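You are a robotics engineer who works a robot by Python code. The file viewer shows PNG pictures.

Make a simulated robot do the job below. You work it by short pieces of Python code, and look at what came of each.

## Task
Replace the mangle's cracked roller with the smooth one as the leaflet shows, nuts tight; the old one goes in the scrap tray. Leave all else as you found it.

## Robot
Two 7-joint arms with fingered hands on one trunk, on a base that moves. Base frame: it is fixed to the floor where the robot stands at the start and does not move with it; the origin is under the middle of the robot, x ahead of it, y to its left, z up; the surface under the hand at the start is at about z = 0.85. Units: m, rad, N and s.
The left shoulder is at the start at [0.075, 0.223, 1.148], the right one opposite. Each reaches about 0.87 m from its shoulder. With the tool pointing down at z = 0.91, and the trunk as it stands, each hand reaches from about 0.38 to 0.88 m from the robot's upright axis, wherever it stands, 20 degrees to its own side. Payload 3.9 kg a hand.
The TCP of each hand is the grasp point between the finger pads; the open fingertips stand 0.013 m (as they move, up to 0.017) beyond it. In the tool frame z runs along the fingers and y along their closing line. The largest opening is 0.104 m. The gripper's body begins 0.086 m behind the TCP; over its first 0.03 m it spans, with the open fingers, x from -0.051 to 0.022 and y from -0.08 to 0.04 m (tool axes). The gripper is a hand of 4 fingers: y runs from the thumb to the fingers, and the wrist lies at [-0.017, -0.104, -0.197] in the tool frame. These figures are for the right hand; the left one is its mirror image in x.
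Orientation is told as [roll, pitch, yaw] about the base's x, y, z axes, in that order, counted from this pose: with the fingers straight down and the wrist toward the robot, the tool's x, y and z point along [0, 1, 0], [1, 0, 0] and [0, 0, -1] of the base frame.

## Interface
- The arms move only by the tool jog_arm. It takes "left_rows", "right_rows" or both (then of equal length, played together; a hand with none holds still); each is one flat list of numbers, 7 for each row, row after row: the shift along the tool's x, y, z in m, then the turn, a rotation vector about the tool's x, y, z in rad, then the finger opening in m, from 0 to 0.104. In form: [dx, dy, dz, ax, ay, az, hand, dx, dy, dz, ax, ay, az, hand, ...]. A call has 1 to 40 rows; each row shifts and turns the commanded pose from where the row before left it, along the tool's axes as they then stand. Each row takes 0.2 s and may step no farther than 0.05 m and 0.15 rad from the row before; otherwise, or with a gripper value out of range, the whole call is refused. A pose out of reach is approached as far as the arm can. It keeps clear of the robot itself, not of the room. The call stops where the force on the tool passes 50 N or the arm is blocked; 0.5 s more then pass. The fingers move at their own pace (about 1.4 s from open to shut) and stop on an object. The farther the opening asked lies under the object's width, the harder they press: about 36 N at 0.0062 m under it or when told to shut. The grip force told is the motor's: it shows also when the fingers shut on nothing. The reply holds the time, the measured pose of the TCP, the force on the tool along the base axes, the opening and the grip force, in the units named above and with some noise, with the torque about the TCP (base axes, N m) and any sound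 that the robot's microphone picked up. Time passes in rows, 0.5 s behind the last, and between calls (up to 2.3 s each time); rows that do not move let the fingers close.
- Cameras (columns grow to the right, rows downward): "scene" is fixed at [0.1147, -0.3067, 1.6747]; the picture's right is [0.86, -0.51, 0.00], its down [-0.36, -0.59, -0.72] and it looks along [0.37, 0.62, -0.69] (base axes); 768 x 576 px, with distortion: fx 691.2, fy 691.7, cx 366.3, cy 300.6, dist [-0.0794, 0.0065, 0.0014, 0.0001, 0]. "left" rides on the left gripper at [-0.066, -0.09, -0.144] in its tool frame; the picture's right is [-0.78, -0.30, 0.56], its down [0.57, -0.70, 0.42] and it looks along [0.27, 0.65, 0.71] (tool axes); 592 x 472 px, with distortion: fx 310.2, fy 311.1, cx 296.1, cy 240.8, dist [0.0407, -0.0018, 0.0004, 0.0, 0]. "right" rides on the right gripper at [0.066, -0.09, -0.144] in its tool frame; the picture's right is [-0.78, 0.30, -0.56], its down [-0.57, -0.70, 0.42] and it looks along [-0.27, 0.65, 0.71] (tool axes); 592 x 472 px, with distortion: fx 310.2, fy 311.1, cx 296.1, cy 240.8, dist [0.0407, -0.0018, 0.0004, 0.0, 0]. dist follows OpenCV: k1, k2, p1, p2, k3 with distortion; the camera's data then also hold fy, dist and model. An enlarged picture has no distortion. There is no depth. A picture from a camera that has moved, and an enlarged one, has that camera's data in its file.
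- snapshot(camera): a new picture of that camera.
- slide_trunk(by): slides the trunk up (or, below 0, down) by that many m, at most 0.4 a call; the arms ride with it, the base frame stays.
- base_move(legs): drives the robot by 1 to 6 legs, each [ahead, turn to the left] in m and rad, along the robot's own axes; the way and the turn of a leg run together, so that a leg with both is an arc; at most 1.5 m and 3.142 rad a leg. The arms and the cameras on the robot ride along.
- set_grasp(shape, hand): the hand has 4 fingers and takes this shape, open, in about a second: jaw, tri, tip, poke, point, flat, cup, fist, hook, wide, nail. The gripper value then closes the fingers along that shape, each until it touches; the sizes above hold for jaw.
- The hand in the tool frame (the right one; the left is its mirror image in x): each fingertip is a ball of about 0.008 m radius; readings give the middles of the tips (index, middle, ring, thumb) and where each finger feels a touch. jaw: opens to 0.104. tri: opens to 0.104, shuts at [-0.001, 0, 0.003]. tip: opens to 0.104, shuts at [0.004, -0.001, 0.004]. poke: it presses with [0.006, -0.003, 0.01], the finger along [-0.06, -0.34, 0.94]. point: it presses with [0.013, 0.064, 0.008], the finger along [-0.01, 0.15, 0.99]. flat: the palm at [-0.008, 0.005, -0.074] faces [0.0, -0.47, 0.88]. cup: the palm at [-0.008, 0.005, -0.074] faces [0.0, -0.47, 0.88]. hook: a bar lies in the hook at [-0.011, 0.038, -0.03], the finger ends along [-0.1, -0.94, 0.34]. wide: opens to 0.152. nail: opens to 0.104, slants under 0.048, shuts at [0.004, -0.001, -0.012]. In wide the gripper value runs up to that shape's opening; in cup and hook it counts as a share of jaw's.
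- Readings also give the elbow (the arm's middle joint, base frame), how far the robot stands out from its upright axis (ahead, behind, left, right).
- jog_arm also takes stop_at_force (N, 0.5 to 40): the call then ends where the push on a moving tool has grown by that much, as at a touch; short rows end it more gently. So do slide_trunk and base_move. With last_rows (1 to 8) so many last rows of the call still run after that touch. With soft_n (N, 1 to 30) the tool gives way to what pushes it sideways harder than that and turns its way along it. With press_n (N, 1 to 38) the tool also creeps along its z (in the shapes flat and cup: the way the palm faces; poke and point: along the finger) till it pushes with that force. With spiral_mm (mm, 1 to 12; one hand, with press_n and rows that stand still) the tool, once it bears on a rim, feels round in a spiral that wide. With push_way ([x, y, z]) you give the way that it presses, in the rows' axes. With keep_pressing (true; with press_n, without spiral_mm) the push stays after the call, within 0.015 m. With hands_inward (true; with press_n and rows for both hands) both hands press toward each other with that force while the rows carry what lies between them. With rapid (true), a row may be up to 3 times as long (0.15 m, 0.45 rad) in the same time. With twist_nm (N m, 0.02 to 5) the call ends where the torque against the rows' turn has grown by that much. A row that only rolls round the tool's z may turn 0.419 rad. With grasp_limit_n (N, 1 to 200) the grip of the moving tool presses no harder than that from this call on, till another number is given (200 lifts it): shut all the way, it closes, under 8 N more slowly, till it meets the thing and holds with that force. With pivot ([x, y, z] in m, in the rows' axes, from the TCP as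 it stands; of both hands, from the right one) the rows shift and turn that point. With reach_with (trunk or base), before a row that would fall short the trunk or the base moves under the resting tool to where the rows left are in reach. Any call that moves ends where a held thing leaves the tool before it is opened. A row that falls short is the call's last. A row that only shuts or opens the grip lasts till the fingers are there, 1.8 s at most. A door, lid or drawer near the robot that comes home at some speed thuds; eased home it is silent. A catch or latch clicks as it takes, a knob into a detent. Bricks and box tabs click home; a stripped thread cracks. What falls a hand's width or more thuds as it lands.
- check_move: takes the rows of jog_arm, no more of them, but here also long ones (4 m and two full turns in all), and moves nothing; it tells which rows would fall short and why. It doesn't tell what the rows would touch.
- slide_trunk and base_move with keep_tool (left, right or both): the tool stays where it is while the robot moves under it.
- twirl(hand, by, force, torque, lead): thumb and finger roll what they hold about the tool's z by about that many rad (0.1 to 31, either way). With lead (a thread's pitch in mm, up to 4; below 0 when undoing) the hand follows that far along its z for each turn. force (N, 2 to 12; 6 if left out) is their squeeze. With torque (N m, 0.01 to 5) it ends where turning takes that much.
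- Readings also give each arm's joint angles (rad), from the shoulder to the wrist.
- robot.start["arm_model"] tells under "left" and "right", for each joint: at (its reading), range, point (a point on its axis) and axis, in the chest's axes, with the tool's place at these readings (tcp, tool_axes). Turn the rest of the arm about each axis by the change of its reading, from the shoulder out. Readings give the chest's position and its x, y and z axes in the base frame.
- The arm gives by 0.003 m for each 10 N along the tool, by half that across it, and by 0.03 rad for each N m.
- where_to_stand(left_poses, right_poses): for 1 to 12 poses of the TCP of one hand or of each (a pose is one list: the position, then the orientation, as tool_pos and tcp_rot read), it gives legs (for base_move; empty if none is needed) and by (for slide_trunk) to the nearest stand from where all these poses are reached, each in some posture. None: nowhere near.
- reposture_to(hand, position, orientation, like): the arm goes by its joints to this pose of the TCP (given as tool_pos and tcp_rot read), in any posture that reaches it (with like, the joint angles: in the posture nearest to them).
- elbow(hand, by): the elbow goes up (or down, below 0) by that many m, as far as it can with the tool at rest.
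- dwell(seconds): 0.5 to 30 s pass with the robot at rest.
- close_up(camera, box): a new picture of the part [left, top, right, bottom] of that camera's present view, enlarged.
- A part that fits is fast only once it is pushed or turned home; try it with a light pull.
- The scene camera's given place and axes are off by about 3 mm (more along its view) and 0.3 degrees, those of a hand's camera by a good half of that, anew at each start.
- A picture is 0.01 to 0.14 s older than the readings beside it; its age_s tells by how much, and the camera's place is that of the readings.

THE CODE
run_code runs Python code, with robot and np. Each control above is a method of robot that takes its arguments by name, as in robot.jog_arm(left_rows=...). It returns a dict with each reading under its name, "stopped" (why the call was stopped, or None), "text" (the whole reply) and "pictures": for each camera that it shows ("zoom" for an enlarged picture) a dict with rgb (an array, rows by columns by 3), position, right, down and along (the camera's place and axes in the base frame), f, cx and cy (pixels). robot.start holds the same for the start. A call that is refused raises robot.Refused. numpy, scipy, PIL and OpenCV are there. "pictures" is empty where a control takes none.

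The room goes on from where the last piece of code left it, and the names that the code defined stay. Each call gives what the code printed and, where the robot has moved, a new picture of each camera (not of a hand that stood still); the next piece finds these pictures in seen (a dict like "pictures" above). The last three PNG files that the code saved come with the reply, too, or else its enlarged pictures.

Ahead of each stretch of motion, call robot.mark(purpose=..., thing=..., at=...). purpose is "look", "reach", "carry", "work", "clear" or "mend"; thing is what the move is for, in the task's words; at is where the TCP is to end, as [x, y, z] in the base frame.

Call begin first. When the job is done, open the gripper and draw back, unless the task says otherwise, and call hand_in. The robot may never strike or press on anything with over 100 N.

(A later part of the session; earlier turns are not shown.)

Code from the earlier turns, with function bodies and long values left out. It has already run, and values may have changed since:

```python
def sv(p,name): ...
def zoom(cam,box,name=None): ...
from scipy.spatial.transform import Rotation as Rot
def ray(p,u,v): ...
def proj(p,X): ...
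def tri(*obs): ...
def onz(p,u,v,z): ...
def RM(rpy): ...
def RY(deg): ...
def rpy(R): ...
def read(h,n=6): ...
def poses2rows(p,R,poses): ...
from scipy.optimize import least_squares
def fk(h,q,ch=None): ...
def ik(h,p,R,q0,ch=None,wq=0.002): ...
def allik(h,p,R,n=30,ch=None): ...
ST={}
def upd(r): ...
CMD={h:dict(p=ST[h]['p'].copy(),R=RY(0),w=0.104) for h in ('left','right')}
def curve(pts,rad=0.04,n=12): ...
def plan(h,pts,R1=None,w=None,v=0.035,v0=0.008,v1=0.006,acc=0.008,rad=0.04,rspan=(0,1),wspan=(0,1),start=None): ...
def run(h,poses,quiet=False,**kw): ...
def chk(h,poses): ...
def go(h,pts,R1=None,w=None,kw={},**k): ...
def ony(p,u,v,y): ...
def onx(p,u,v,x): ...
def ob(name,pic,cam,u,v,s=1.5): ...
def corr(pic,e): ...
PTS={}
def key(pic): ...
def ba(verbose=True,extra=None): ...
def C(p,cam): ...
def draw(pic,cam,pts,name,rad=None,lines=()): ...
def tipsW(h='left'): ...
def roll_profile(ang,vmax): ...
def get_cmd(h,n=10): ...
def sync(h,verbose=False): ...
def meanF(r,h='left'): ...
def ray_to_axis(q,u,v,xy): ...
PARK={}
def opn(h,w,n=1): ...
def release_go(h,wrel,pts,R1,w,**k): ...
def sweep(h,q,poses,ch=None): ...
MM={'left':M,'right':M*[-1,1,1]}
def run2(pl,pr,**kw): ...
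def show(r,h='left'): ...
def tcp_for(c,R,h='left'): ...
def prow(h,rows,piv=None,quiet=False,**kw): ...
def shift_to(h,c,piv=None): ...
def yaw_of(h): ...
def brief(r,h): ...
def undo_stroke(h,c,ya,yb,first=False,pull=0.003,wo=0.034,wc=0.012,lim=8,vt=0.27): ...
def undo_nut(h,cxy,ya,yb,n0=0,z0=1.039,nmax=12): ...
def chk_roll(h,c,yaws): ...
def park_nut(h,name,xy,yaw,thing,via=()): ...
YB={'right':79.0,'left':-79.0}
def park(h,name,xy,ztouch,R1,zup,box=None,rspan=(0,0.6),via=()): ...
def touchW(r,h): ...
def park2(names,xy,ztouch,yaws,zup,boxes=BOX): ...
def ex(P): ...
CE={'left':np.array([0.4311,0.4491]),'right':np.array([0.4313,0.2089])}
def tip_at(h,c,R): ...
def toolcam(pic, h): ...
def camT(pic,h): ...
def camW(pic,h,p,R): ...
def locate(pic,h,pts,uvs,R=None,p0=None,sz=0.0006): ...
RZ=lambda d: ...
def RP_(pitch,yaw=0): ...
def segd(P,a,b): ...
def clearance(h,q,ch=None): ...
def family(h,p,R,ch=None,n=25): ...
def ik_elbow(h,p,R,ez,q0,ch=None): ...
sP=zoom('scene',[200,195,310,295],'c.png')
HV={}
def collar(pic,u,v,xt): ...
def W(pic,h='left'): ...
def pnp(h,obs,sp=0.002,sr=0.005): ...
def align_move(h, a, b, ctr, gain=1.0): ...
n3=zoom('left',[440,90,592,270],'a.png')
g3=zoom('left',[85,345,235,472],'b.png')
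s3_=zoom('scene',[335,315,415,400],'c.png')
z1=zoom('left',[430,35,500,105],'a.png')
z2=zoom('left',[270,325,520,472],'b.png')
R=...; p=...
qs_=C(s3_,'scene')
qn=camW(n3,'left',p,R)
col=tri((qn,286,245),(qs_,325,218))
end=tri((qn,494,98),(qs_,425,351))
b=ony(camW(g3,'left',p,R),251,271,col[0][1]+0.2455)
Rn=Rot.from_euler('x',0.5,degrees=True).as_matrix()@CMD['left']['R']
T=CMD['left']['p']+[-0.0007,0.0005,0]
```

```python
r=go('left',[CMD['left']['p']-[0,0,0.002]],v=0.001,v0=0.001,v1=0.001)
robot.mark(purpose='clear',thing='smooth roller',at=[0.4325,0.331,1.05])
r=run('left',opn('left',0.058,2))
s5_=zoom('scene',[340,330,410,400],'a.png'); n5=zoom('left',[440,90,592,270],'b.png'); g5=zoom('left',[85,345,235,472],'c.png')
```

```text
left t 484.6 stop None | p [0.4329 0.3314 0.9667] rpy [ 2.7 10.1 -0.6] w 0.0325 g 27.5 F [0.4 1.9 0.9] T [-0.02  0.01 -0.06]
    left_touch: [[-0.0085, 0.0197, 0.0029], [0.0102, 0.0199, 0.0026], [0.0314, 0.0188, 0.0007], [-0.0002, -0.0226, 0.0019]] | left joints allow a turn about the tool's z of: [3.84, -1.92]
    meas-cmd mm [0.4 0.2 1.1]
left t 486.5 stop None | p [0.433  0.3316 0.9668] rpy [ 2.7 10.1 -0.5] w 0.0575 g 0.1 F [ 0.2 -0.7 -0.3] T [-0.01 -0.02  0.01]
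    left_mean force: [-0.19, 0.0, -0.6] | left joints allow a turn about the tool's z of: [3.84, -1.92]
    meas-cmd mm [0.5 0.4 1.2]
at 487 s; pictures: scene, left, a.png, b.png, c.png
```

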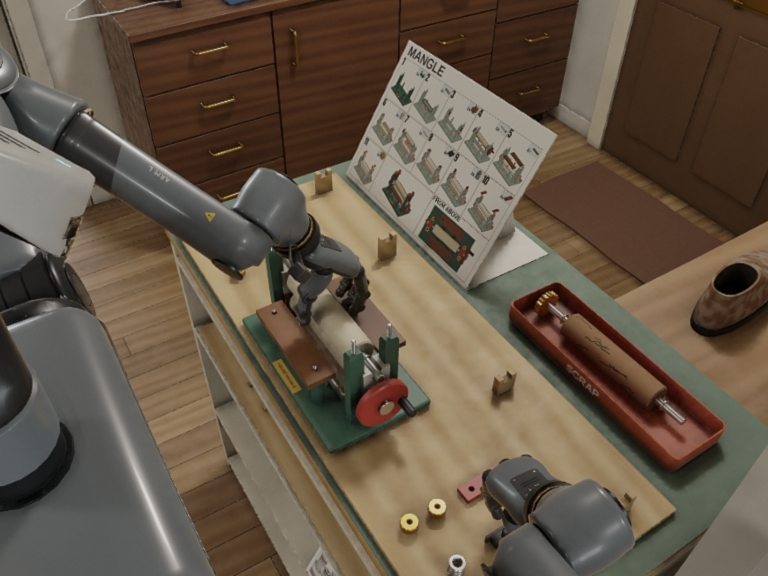

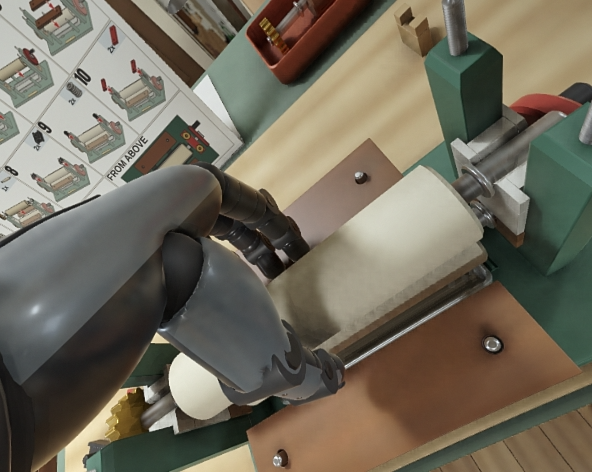

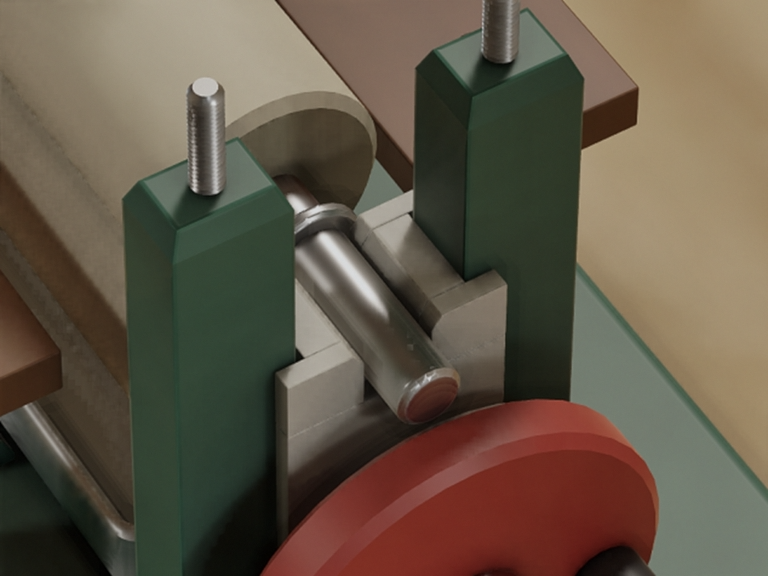

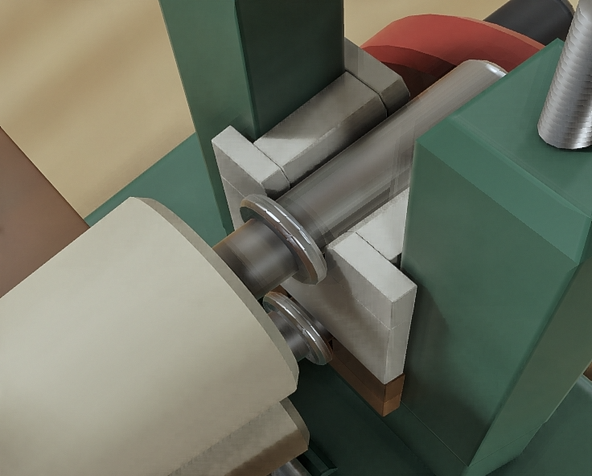

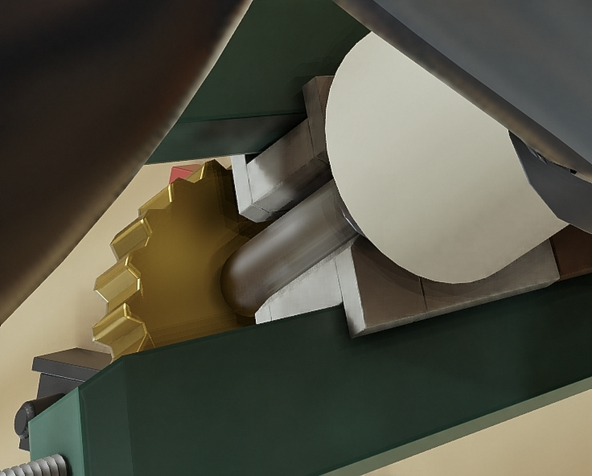

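```python
q=camW(HV['L']['cap'],'left',HV['L']['p'],HV['L']['R'])
cs=np.array([onz(q,*uv,0.8745) for uv in [(110,199),(378,83),(451,274),(163,380)]]); print(cs,cs.mean(0),np.linalg.norm(cs[0]-cs[1]),np.linalg.norm(cs[1]-cs[2]))
d=(cs[0]-cs[1])+(cs[3]-cs[2]); capyawL=np.degrees(np.arctan2(d[1],d[0])); print('long axis',capyawL)
print('peg',tri((q,221,216),(C(sP,'scene'),377,144)),ray_to_axis(q,221,216,cs.mean(0)[:2]))
q1=camW(PARK['capL']['pic1'],'left',PARK['capL']['cmd'],PARK['capL']['R']); print(tri((q,221,216),(q1,231,226)),onz(q1,231,226,0.886))
RT={h:Rot.from_euler('y',-13,degrees=True).as_matrix()@RY(YB[h]) for h in MM}
RpL=RZ(capyawL)@RT['left']
T=tip_at('left',[*cs.mean(0)[:2],0.94],RpL)
robot.mark(purpose='reach',thing='the two black caps',at=[float(T[0]),float(T[1]),0.887])
p0=CMD['left']['p']
r=go('left',[[p0[0],p0[1],1.10],[T[0],T[1],1.10],T],RpL,0.058,v0=0.005,v1=0.008,rad=[0.05,0.08],rspan=(0.2,0.85))
r=upd(robot.set_grasp(shape='tip',hand='left')); sync('left',True); CMD['left']['w']=0.104
sv(HV['R']['cap'],'a.png'); sNL=zoom('scene',[262,232,326,296],'b.png'); lC=zoom('left',[300,260,420,370],'c.png')
```

```text
[[0.4879 0.7094 0.8745]
 [0.4691 0.6717 0.8745]
 [0.4466 0.6831 0.8745]
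 [0.4651 0.7205 0.8745]] [0.4672 0.6962 0.8745] 0.042074172021511536 0.025285779780911625
long axis 63.5880597675655
peg (array([0.4672, 0.696 , 0.8869]), [0.0001, 0.0001]) [0.4673 0.696  0.887 ]
(array([0.4677, 0.6966, 0.8859]), [0.0003, 0.0003]) [0.4674 0.6968 0.886 ]
left t 491.1 stop None | p [0.4701 0.7007 0.945 ] rpy [ 12.5  -2.3 -15.7] w 0.0575 g 0.2 F [ 0.2 -0.6  0.5] T [-0.03  0.03  0.03]
    left joints allow a turn about the tool's z of: [0.873, -0.175]
    meas-cmd mm [1.  1.8 0.7]
cmd [0.469  0.6991 0.9445] [ 12.77  -2.43 -15.67] rms 0.0003
at 492 s; pictures: scene, left, a.png, b.png, c.png
```

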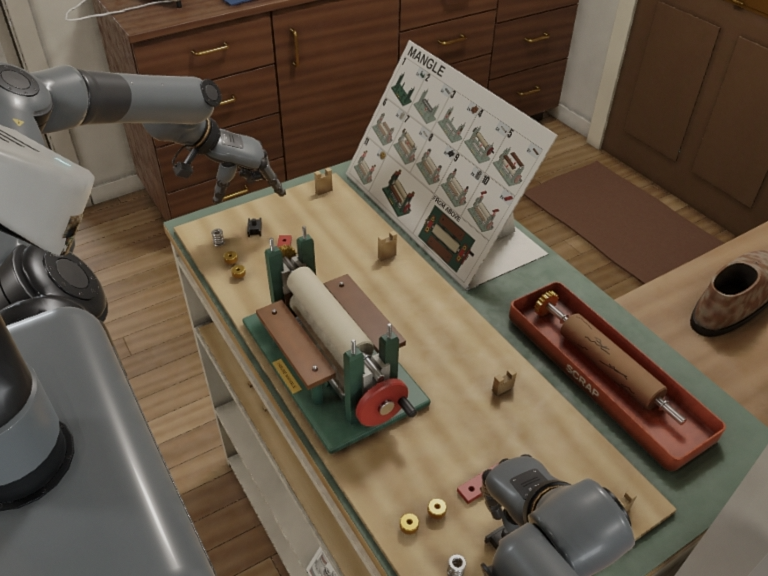

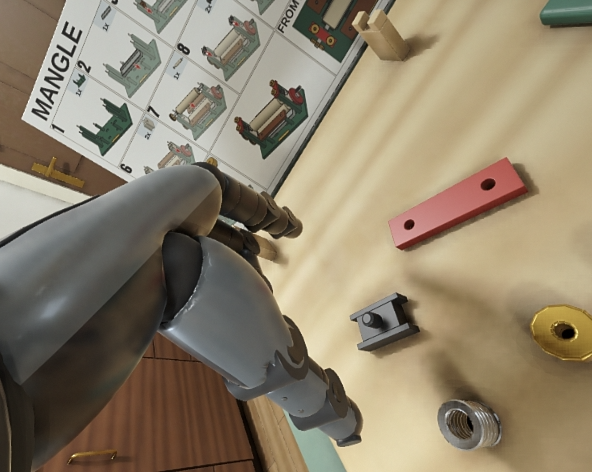

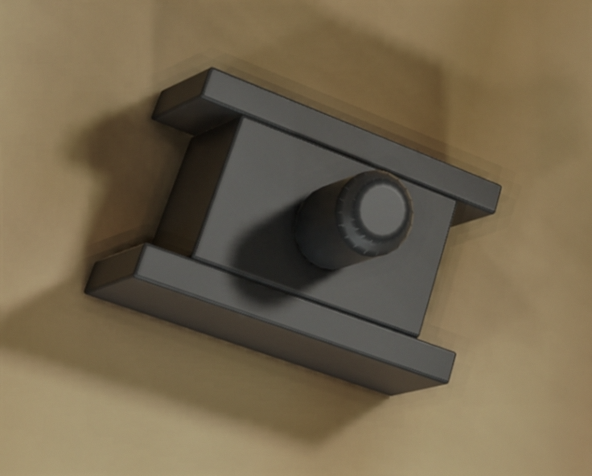

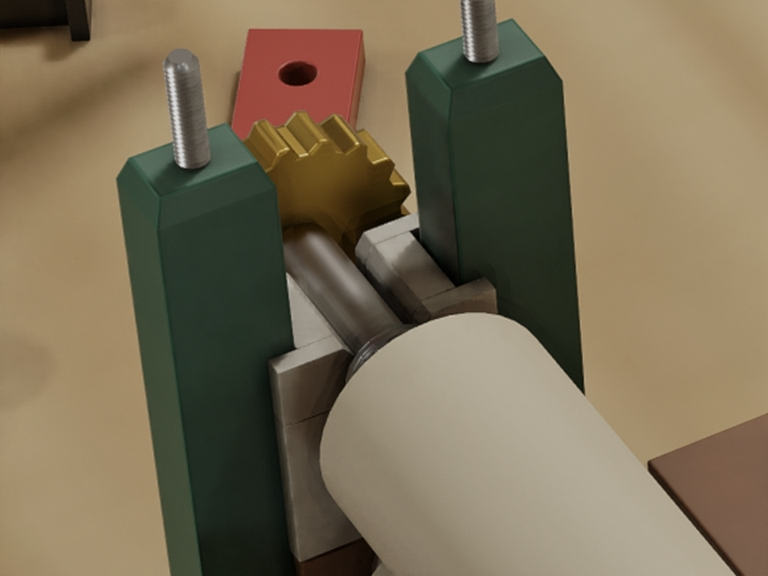

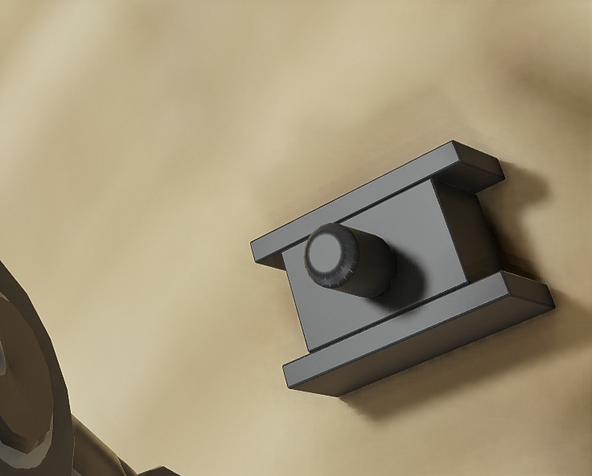

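```python
def cap_pose(q,uvs,z=0.8745):
    cs=np.array([onz(q,*uv,z) for uv in uvs]); d=(cs[0]-cs[1])+(cs[3]-cs[2]); a=np.degrees(np.arctan2(d[1],d[0]))
    print('centre',cs.mean(0),'size',np.linalg.norm(cs[0]-cs[1]).round(4),np.linalg.norm(cs[1]-cs[2]).round(4),'axis',round(a,1)); return cs.mean(0),a
cL,aL=cap_pose(W(lC),[(250,242),(453,140),(509,296),(289,389)]); print(onz(W(lC),324,253,0.8865))
q=camW(HV['R']['cap'],'right',HV['R']['p'],HV['R']['R'])
cR,aR=cap_pose(q,[(501,186),(211,68),(135,274),(449,382)]); print(onz(q,382,209,0.8865), onz(camW(PARK['capR']['pic1'],'right',PARK['capR']['cmd'],PARK['capR']['R']),361,230,0.8865))
CP={'left':np.array([0.4673,0.6962]),'right':None}; CP['right']=(cR[:2]+onz(q,382,209,0.8865)[:2])/2
RPK={'left':RZ((aL+capyawL)/2)@RT['left'],'right':RZ(aR)@RT['right']}
ps={}
for h in ('left','right'):
    T=tip_at(h,[*CP[h],0.8835],RPK[h])
    ps[h]=plan(h,[T+[0,0,0.015],T],RPK[h],0.02,v=0.005,v0=0.002,v1=0.002,rad=0.008,rspan=(0,0.4),wspan=(0,0.03))
r=run2(ps['left'],ps['right'],stop_at_force=2)
pl_=zoom('left',[255,225,405,385],'a.png'); pr_=zoom('right',[187,225,337,385],'b.png'); print(tipsW('left'),tipsW('right'))
```

```text
centre [0.468  0.6959 0.8745] size 0.0421 0.0256 axis 63.7
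[0.4683 0.6959 0.8865]
centre [ 0.4731 -0.0433  0.8745] size 0.0416 0.0249 axis 1.4
[ 0.4731 -0.0431  0.8865] [ 0.4733 -0.0444  0.8865]
left t 494.9 stop None | p [0.4682 0.699  0.8893] rpy [ 12.7  -2.3 -15.7] w 0.0185 g 0.1 F [-0.5 -0.2  0.2] T [-0.02  0.   -0.01]
    left joints allow a turn about the tool's z of: [0.698, -0.175]
    meas-cmd mm [-1.   0.1  1.5]
right t 494.9 stop None | p [ 0.4763 -0.0406  0.8877] rpy [-12.5  -2.6  80.6] w 0.021 g 0.0 F [ 0.2 -0.3  0.8] T [-0.04 -0.02 -0.01]
    right joints allow a turn about the tool's z of: [2.618, -0.175]
    meas-cmd mm [-0.1  2.  -0.1]
[[0.4811 0.6876 0.8837]
 [0.4506 0.7043 0.8855]] [[ 0.4723 -0.0232  0.8825]
 [ 0.4743 -0.0599  0.884 ]]
at 495 s; pictures: scene, right, left, a.png, b.png
```

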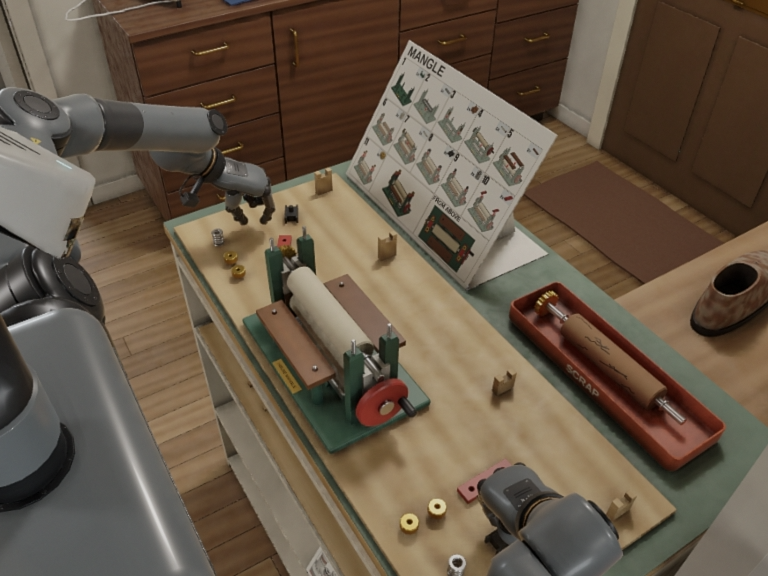

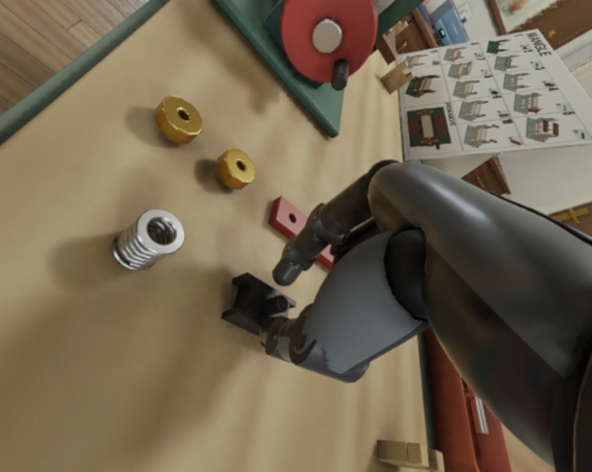

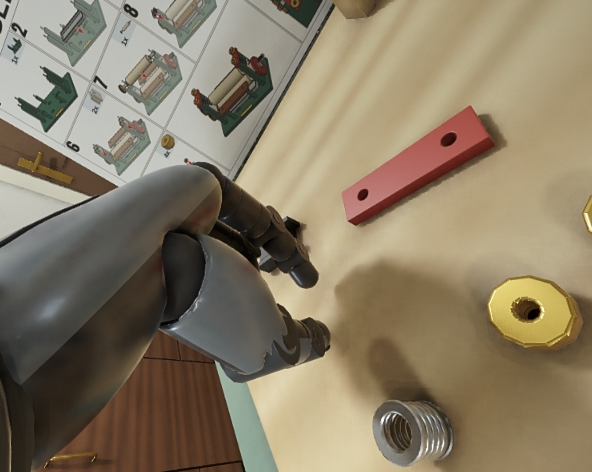

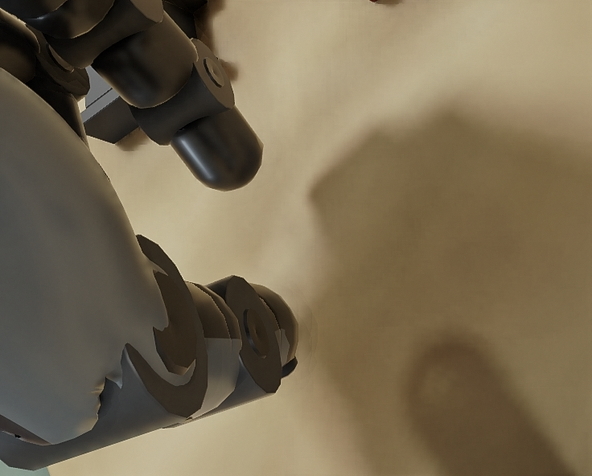

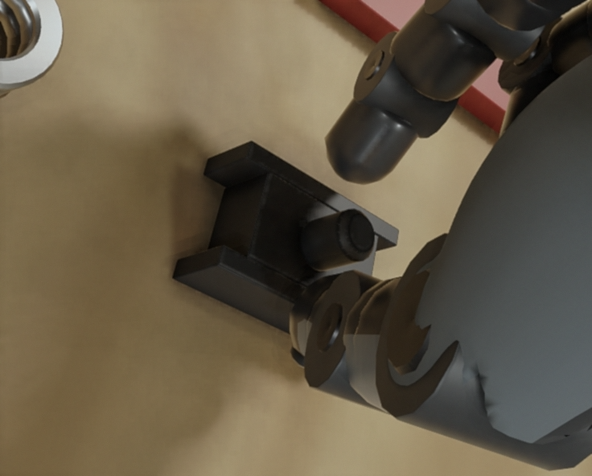

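```python
print(r['text'])
sX=zoom('scene',[271,195,311,230],'a.png'); sX2=zoom('scene',[200,170,340,290],'b.png'); lX=zoom('left',[245,195,325,285],'c.png')
```

```text
time: 494.9
left_tool_pos: [0.4682, 0.699, 0.8893]
left_tcp_rot: [0.221, -0.041, -0.274]
left_wrist_force: [-0.5, -0.2, 0.2]
left_wrist_torque: [-0.02, 0.0, -0.01]
left_gripper_width: 0.0185
left_grasp_force: 0.1
left_shape: tip
left_fingertips: [[-0.0087, 0.0153, 0.0044], [0.0114, -0.0039, -0.0459], [0.0301, -0.0069, -0.0543], [-0.0003, -0.0185, 0.0031]]
left_joint angles: [0.536, 1.695, -1.143, 1.175, 2.649, -0.503, -1.297]
left_elbow: [0.1284, 0.5082, 1.2652]
right_tool_pos: [0.4763, -0.0406, 0.8877]
right_tcp_rot: [-0.218, -0.045, 1.407]
right_wrist_force: [0.2, -0.3, 0.8]
right_wrist_torque: [-0.04, -0.02, -0.01]
right_gripper_width: 0.021
right_grasp_force: 0.0
right_shape: tip
right_fingertips: [[0.0079, 0.0163, 0.0043], [-0.011, -0.0029, -0.0458], [-0.0295, -0.0068, -0.0533], [-0.0005, -0.0195, 0.003]]
right_joint angles: [1.168, 1.145, -1.682, 2.168, 0.806, -0.412, 0.169]
right_elbow: [0.2856, -0.4331, 1.2255]
left joints allow a turn about the tool's z of: [0.698, -0.175]
right joints allow a turn about the tool's z of: [2.618, -0.175]
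trunk travel left (down, up): [-0.692, 0.248]
robot x, y, heading: [-0.0007, 0.0009, -0.003]
stands out: [0.517, 0.235, 0.751, 0.507]
chest position: [0.0007, -0.0002, 1.238]
chest axes: [[1.0, 0.0, -0.0002], [0.0, 1.0, -0.0002], [0.0002, 0.0002, 1.0]]
at 495 s; pictures: a.png, b.png, c.png
```

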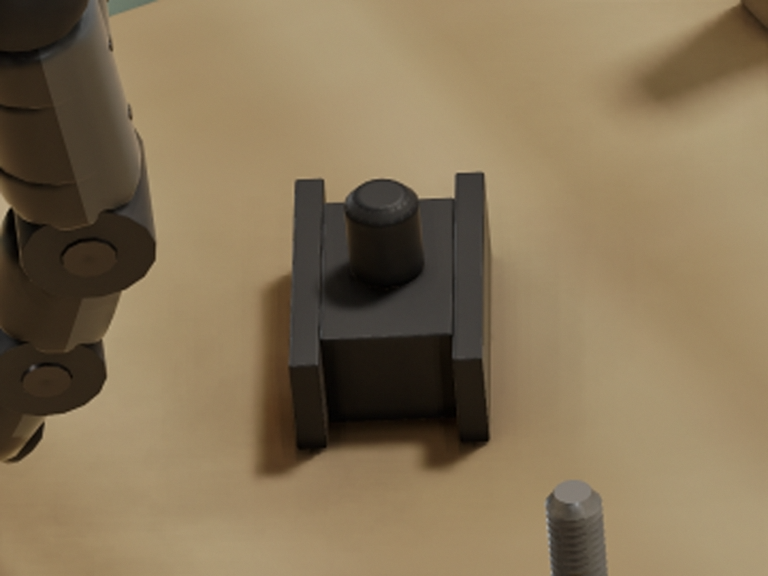

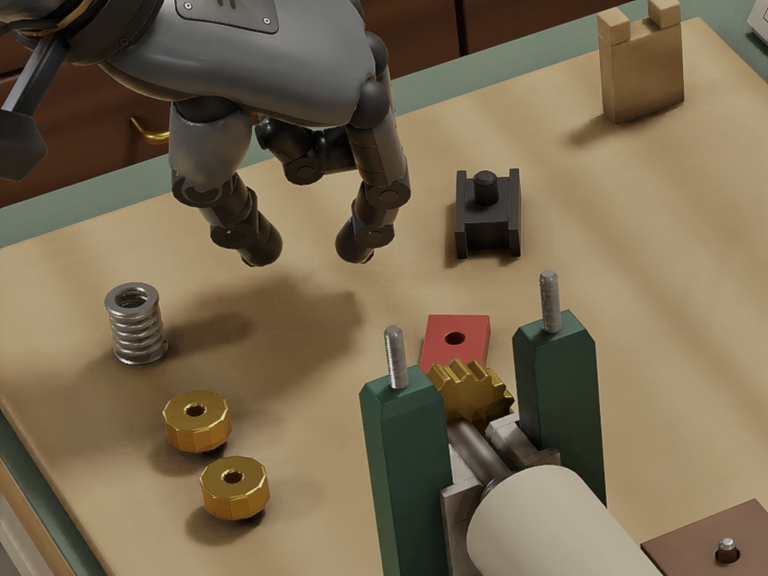

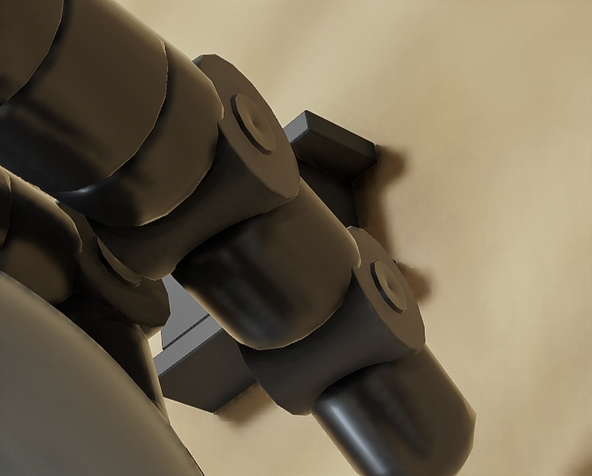

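```python
q=C(sX,'scene'); cL2,aL2=cap_pose(q,[(484,173),(482,358),(290,367),(296,181)]); print(onz(q,381,194,0.8865))
q=C(sP,'scene'); cap_pose(q,[(421,131),(419,208),(340,211),(345,136)]); print(onz(q,377,144,0.8865))
print(onz(W(lX),307,110,0.8745),onz(W(lX),154,385,0.8745))
for dy in (0,15,30):
    Rk=RZ(aL2+dy)@RT['left']; T=tip_at('left',[*cL2[:2],0.8835],Rk)
    print(dy,T,robot.check_move(left_rows=poses2rows(CMD['left']['p'],CMD['left']['R'],[(CMD['left']['p']+[0,0,0.035],CMD['left']['R'],0.02),(T+[0,0,0.035],Rk,0.02),(T,Rk,0.02)]))['text'].split('\n')[0])
```

```text
centre [0.5467 0.6987 0.8745] size 0.0415 0.0254 axis 62.8
[0.5469 0.699  0.8865]
centre [0.4678 0.6974 0.8745] size 0.0419 0.0258 axis 64.1
[0.4673 0.6964 0.8865]
[0.5491 0.6732 0.8745] [0.544  0.7202 0.8745]
0 [0.5487 0.7014 0.8878] every row is in reach
15 [0.5479 0.7018 0.8878] every row is in reach
30 [0.5471 0.702  0.8878] every row is in reach
at 495 s; pictures: scene
```

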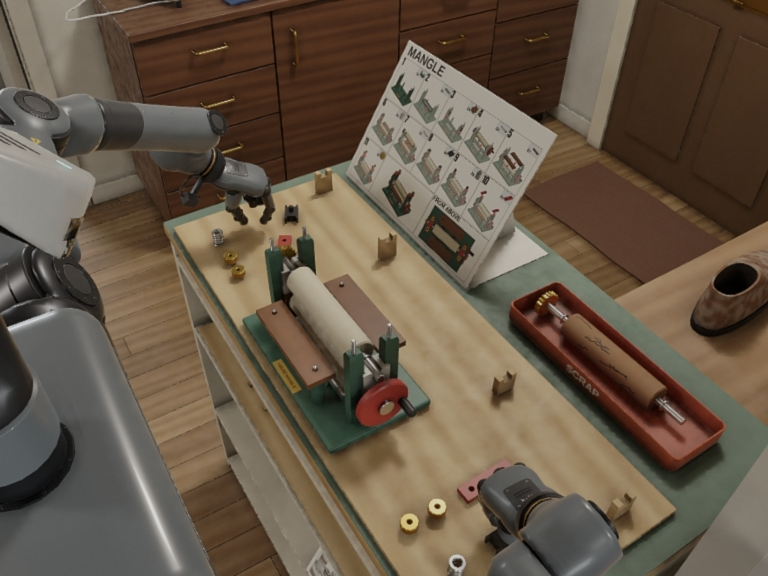

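```python
CP['left']=np.array([0.5467,0.6984]); RPK['left']=RZ(63.0)@RT['left']
T=tip_at('left',[*CP['left'],0.8835],RPK['left'])
robot.mark(purpose='mend',thing='black cap of the gear end, which has moved',at=[float(x) for x in T])
p0=CMD['left']['p']
r=go('left',[p0+[0,0,0.04],T+[0,0,0.04],T+[0,0,0.018]],RPK['left'],0.021,v=0.02,v0=0.005,v1=0.003,rad=[0.02,0.015]); print(ST['left']['q'])
pl_=zoom('left',[255,225,405,385],'a.png'); sX=zoom('scene',[261,180,321,230],'b.png')
```

```text
left t 497.2 stop None | p [0.5485 0.7012 0.9053] rpy [ 12.6  -2.3 -16.3] w 0.0194 g 0.1 F [-0.7  0.  -0.1] T [-0.01  0.   -0.02]
    left joints allow a turn about the tool's z of: [0.175, -0.175]
    meas-cmd mm [-0.1  0.1 -0.5]
[ 0.717  1.463 -1.089  0.89   2.339 -0.649 -1.124]
at 497 s; pictures: scene, left, a.png, b.png
```

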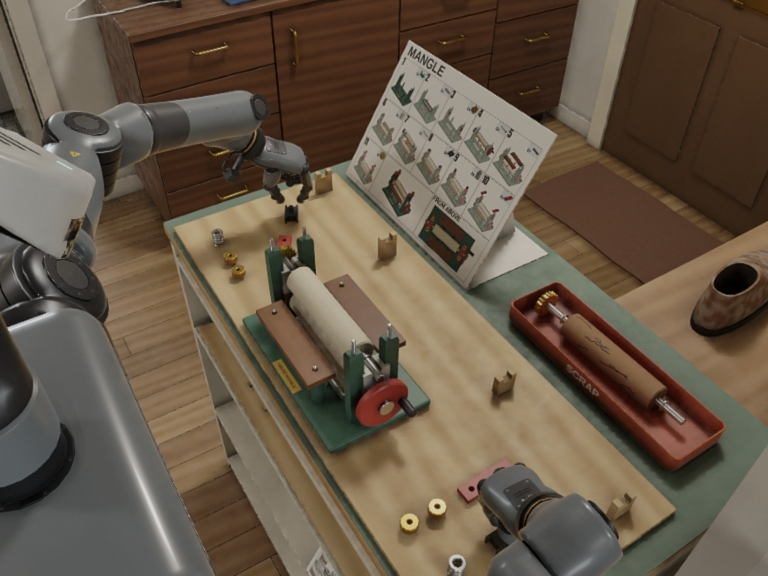

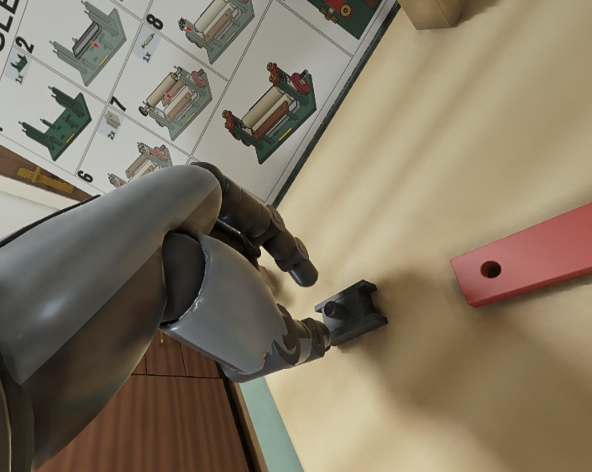

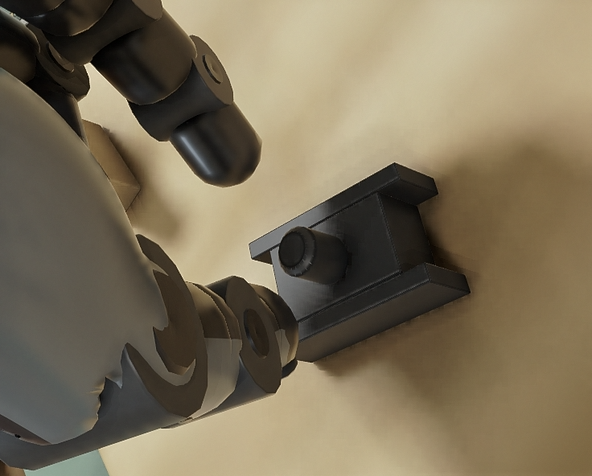

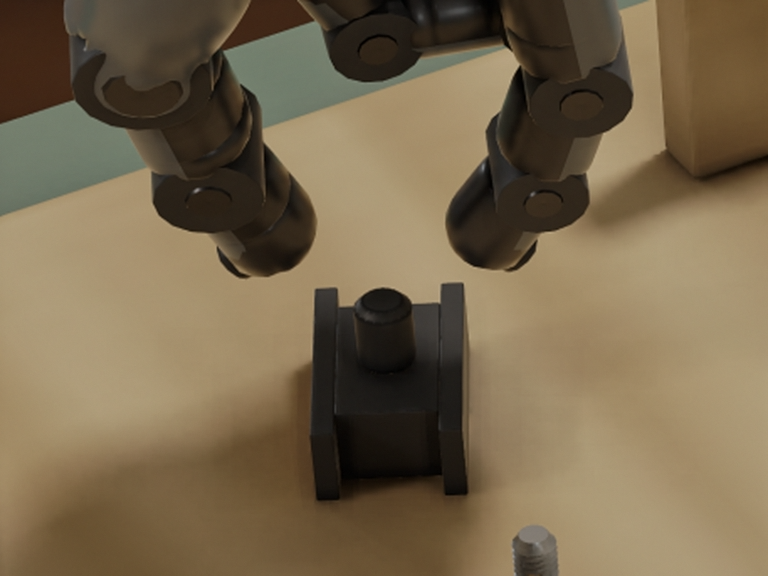

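```python
eL=onz(W(pl_),291,249,0.8865); eR=onz(W(pr_,'right'),357,234,0.8865); print(eL,eR,CP)
robot.mark(purpose='reach',thing='the two black caps',at=[0.549,0.701,0.887])
ps={}
for h,e in (('left',eL),('right',eR)):
    T=tip_at(h,[*(0.5*CP[h]+0.5*e[:2]),0.8826],RPK[h]); ps[h]=plan(h,[T],v=0.004,v0=0.003,v1=0.002)
r=run2(ps['left'],ps['right'],stop_at_force=2)
pl_=zoom('left',[255,225,405,385]); pr_=zoom('right',[187,225,337,385]); sv(pl_,'c.png')
r=run2(opn('left',0.0,3),opn('right',0.0,3),grasp_limit_n=7)
for h in ('left','right'): print(touchW(r,h))
zoom('left',[255,225,405,385],'a.png'); zoom('right',[187,225,337,385],'b.png')
```

```text
[0.5477 0.6983 0.8865] [ 0.4725 -0.0445  0.8865] {'left': array([0.5467, 0.6984]), 'right': array([ 0.4731, -0.0432])}
left t 498.6 stop None | p [0.5484 0.7007 0.8866] rpy [ 12.7  -2.5 -16.1] w 0.0194 g 0.0 F [-0.6 -0.5  0.3] T [-0.01  0.02 -0.01]
    left joints allow a turn about the tool's z of: [0.175, -0.175]
    meas-cmd mm [-0.8 -0.3 -0.3]
right t 498.6 stop None | p [ 0.4769 -0.0422  0.8855] rpy [-12.5  -2.6  80.6] w 0.021 g 0.1 F [ 0.  -0.5  1. ] T [0.02 0.02 0.01]
    right joints allow a turn about the tool's z of: [2.618, -0.175]
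    meas-cmd mm [ 0.8  1.1 -1.4]
left t 500.1 stop None | p [0.5489 0.7011 0.888 ] rpy [ 12.8  -2.3 -16.2] w 0.0038 g 7.1 F [ 0.5 -0.7  1.6] T [-0.03 -0.02 -0.02]
    left_mean force: [-0.05, -0.04, 0.64] | left_touch: [[-0.007, 0.008, 0.0079], -, -, [-0.002, -0.0067, 0.0059]] | left joints allow a turn about the tool's z of: [0.175, -0.175]
    meas-cmd mm [-0.3  0.1  1.1]
right t 500.1 stop None | p [ 0.4754 -0.0415  0.8865] rpy [-12.7  -2.7  80.6] w 0.0058 g 6.6 F [-0.7 -0.5  1.9] T [-0.03 -0.01  0.02]
    right_mean force: [0.02, 0.05, 0.91] | right_touch: [[0.0069, 0.0083, 0.0107], -, -, [0.0025, -0.0077, 0.0054]] | right joints allow a turn about the tool's z of: [2.618, -0.175]
    meas-cmd mm [-0.7  1.8 -0.4]
[[0.5555 0.6939 0.8791]
 [0.5425 0.7023 0.8815]]
[[ 0.4725 -0.0321  0.8749]
 [ 0.473  -0.0486  0.8803]]
at 500 s; pictures: scene, right, left, c.png, a.png, b.png
```

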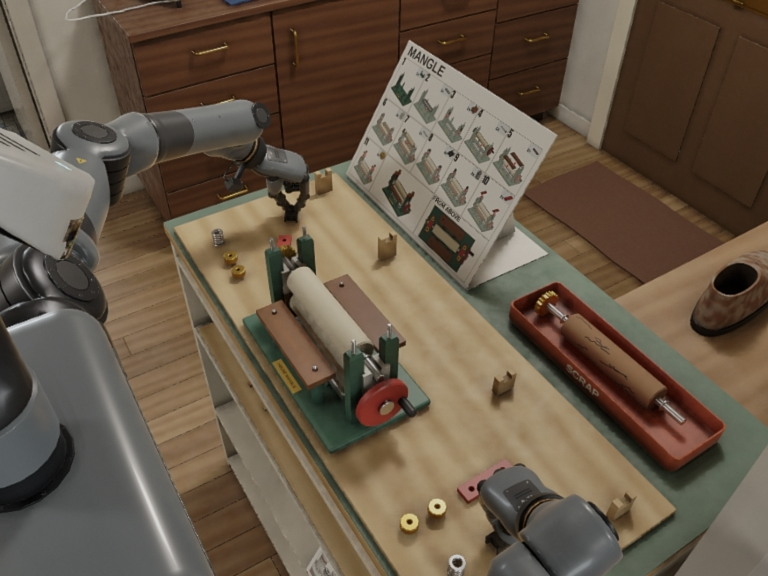

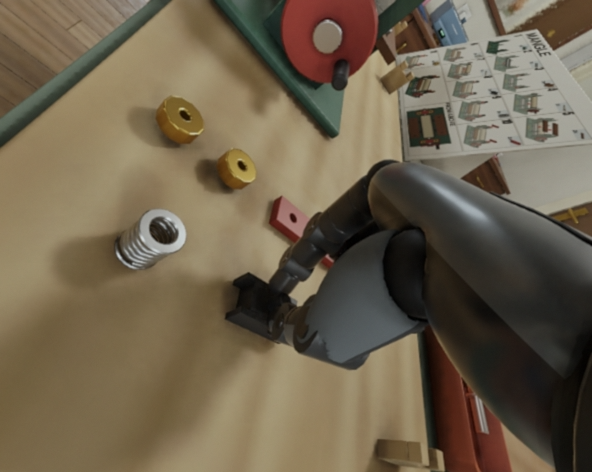

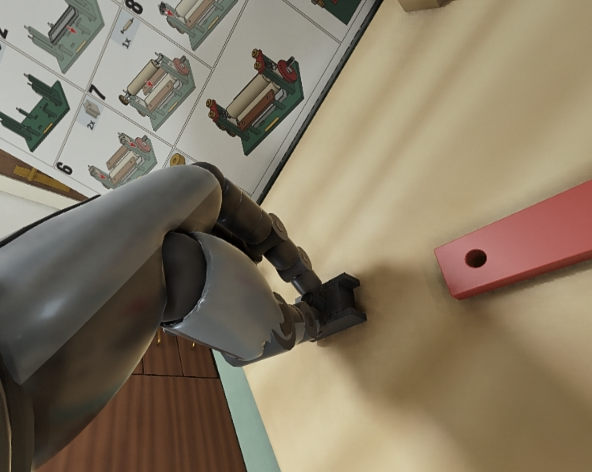

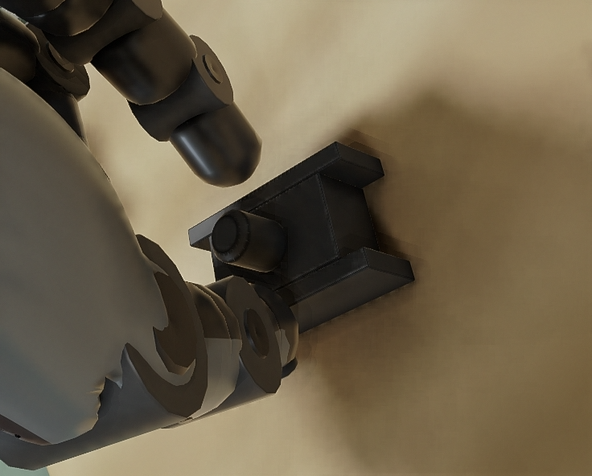

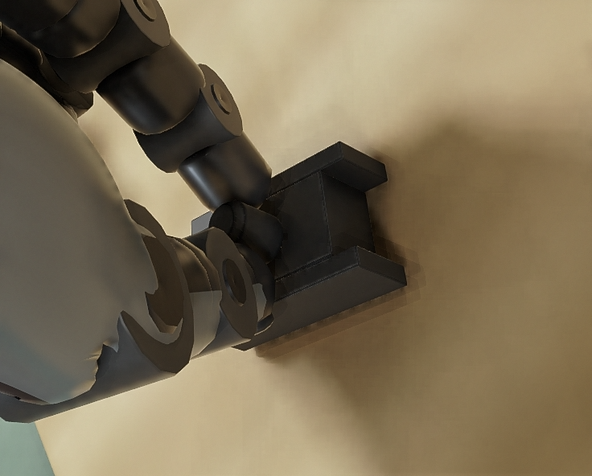

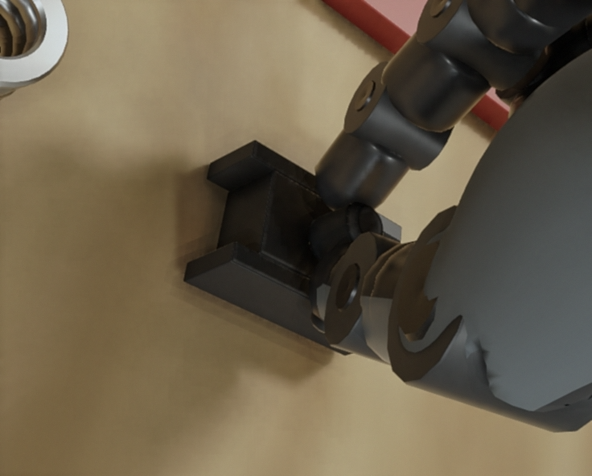

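```python
robot.mark(purpose='carry',thing='the two black caps',at=[0.434,0.449,1.002])
ps={}
for h in ('left','right'):
    p0=CMD[h]['p']; T=tip_at(h,[*CE[h],1.066],RT[h])
    ps[h]=plan(h,[[p0[0],p0[1],1.09],[T[0],T[1],1.09],T],RT[h],v=0.03,acc=0.005,v0=0.003,v1=0.003,rad=[0.07,0.015],rspan=(0.25,0.85))
r=run2(ps['left'],ps['right'])
CB={'left':[275,245,415,375],'right':[177,245,317,375]}
cl_=zoom('left',CB['left'],'a.png'); cr_=zoom('right',CB['right'],'b.png'); sc_=zoom('scene',[255,195,335,275],'c.png')
```

```text
left t 504.7 stop None | p [0.4351 0.4483 1.0698] rpy [ 12.7  -2.8 -79.2] w 0.0037 g 7.2 F [-0.1  0.5 -0.3] T [-0.01  0.04  0.01]
    left_touch: [[-0.0074, 0.0069, 0.0065], -, -, [-0.003, -0.0054, 0.0058]] | left joints allow a turn about the tool's z of: [2.094, -1.222]
    meas-cmd mm [ 0.7 -0.3 -0.5]
right t 504.7 stop None | p [0.4352 0.2107 1.0678] rpy [-12.6  -2.3  79.1] w 0.0049 g 2.6 F [-0.5 -0.2  0.6] T [0.   0.01 0.02]
    right_touch: [[0.0066, 0.0047, 0.0045], -, -, [0.0027, -0.0059, 0.0035]] | right joints allow a turn about the tool's z of: [2.269, -2.094]
    meas-cmd mm [ 0.6  1.3 -2.5]
at 505 s; pictures: scene, right, left, a.png, b.png, c.png
```

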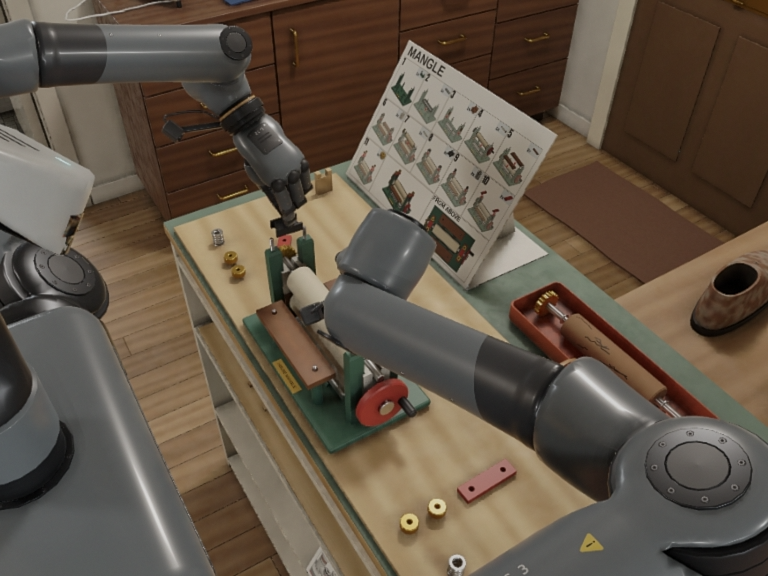

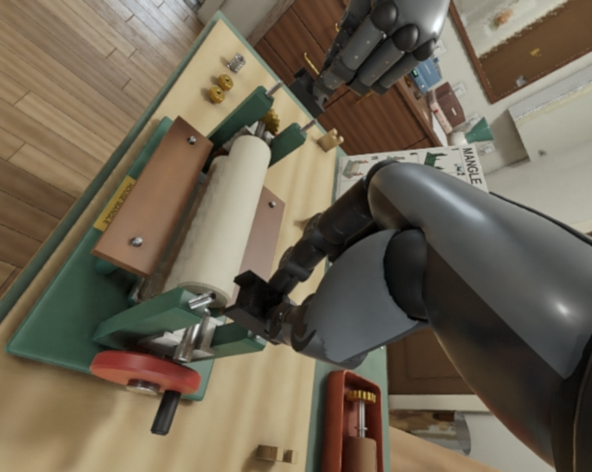

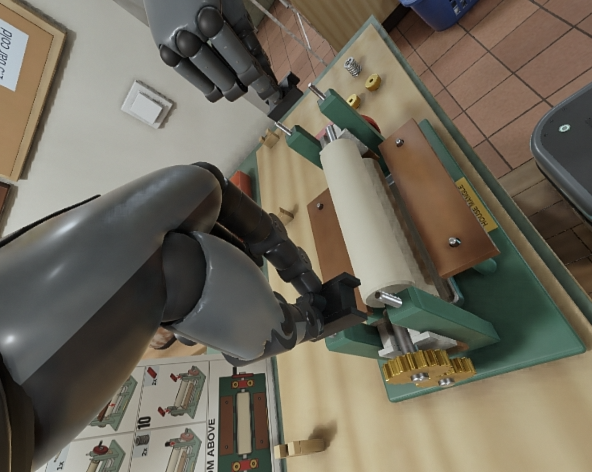

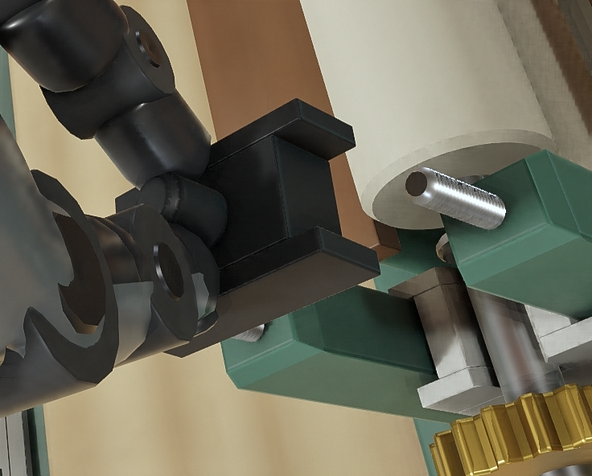

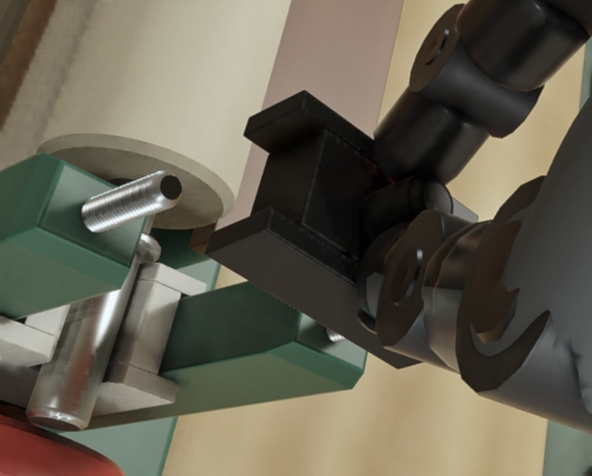

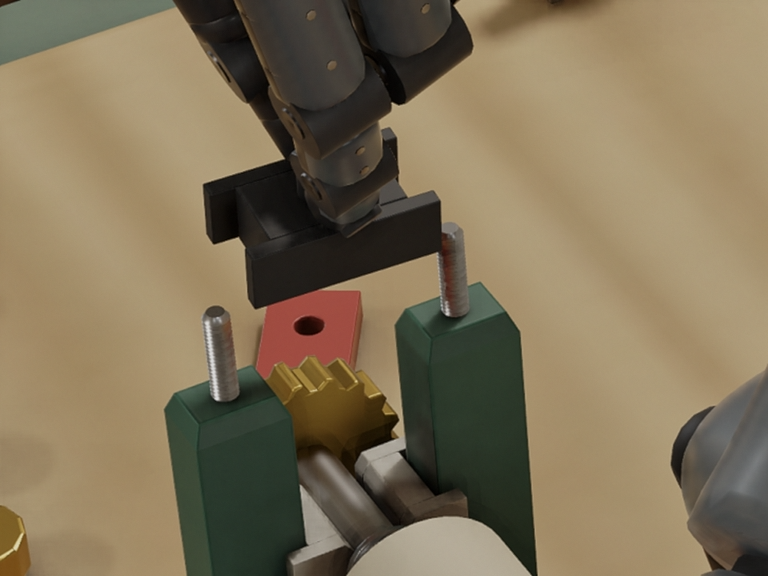

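```python
def fit_body(views,p0,R0b=np.eye(3),sr=0.3):
    def f(x):
        R=Rot.from_rotvec(x[3:]).as_matrix()@R0b
        return np.r_[np.concatenate([((proj(q,x[:3]+np.array([P for P,uv in pts])@R.T)-np.array([uv for P,uv in pts]))/1.5).ravel() for q,pts in views]),x[3:]/sr]
    s=least_squares(f,np.r_[p0,0,0,0],x_scale=1e-3,loss='soft_l1',f_scale=2); sd=np.sqrt(np.diag(np.linalg.inv(s.jac.T@s.jac)))
    print('body',s.x[:3],'deg',np.degrees(s.x[3:]).round(1),'sd',(sd[:3]*1000).round(1),np.degrees(sd[3:]).round(1),'res',s.fun[:-3].round(1))
    return s.x[:3],Rot.from_rotvec(s.x[3:]).as_matrix()@R0b
a_,b_,c_,d_=0.021,0.0127,0.0088,-0.014
def capL_pts(uv): return [(P,u) for P,u in zip([(-a_,-b_,0),(-a_,-c_,0),(-a_,-b_,d_),(-a_,-c_,d_),(-a_,c_,0),(-a_,b_,0),(-a_,b_,d_),(-a_,c_,d_),(a_,b_,d_),(a_,-b_,0)],uv) if u is not None]
def capR_pts(uv): return [((P[0],-P[1],P[2]),u) for P,u in capL_pts(uv)]
pL,RL=pnp('left',[(cl_,PTS['sLn'],(415,182)),(cl_,[*PTS['sLn'][:2],1.015],(498,214))],sp=0.001,sr=0.003)
pR,RRr=pnp('right',[(cr_,PTS['sRn'],(170,187)),(cr_,[*PTS['sRn'][:2],1.015],(92,217))],sp=0.001,sr=0.003)
vL=(camW(cl_,'left',pL,RL),capL_pts([(297,98),(301,119),(353,127),(356,145),(320,226),(324,251),(381,274),(377,251),(181,357),(116,197)]))
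vS=(C(sc_,'scene'),[((-a_,-b_,0),(251,260)),((-a_,-b_,d_),(256,308)),((a_,-b_,0),(440,201)),((a_,-b_,d_),(442,249)),((-a_,b_,0),(203,184))])
vR=(camW(cr_,'right',pR,RRr),capR_pts([(304,90),(299,112),(247,118),(244,134),(271,206),(264,227),(204,254),(210,233),(398,369),(479,215)]))
fit_body([vL],[0.431,0.449,1.057]); BL=fit_body([vL,vS],[0.431,0.449,1.057]); BR=fit_body([vR],[0.431,0.209,1.057])
x_=zoom('left',[255,60,325,130],'a.png'); y_=zoom('right',[275,60,345,130],'b.png')
```

```text
pnp d mm [ 0.4 -0.  -0.7] deg [-0.1 -0.1  0. ] res [ 2.6  1.4 -2.7 -1.3]
pnp d mm [-0.7  1.5  0. ] deg [ 0.08 -0.   -0.02] res [-0.8  0.5  0.8 -0.9]
body [0.431  0.448  1.0577] deg [ 4.5 -0.4 -2.8] sd [0.5 0.4 0.7] [0.5 0.4 0.3] res [ 0.2  0.1  0.   0.6 -0.2 -0.4  0.6  1.7 -0.7 -0.4 -0.5 -0.2  0.9  0.3  0.3 -0.7  0.5 -0.7 -1.3  0.1]
body [0.4302 0.4485 1.0586] deg [ 4.9 -0.  -3. ] sd [0.1 0.1 0.1] [0.5 0.3 0.2] res [ 0.6 -0.6  0.3 -0.1  0.8 -0.8  1.6  1.4 -0.7 -0.5 -0.6 -0.2  1.5  0.7  1.  -0.4  0.8 -0.3 -1.  -0.2  0.8 -1.5  0.1  0.5  1.6 -1.9  1.6  0.   0.4 -1.4]
body [0.4321 0.2115 1.0564] deg [-5.2  0.2 -4.5] sd [0.5 0.4 0.7] [0.5 0.4 0.3] res [ 0.2 -0.3 -0.2 -1.9  0.8 -0.1 -1.3  2.1 -0.2 -0.1 -0.1  1.4 -0.   0.   0.9 -1.1 -0.1 -0.2 -0.1  0.3]
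at 505 s; pictures: a.png, b.png
```

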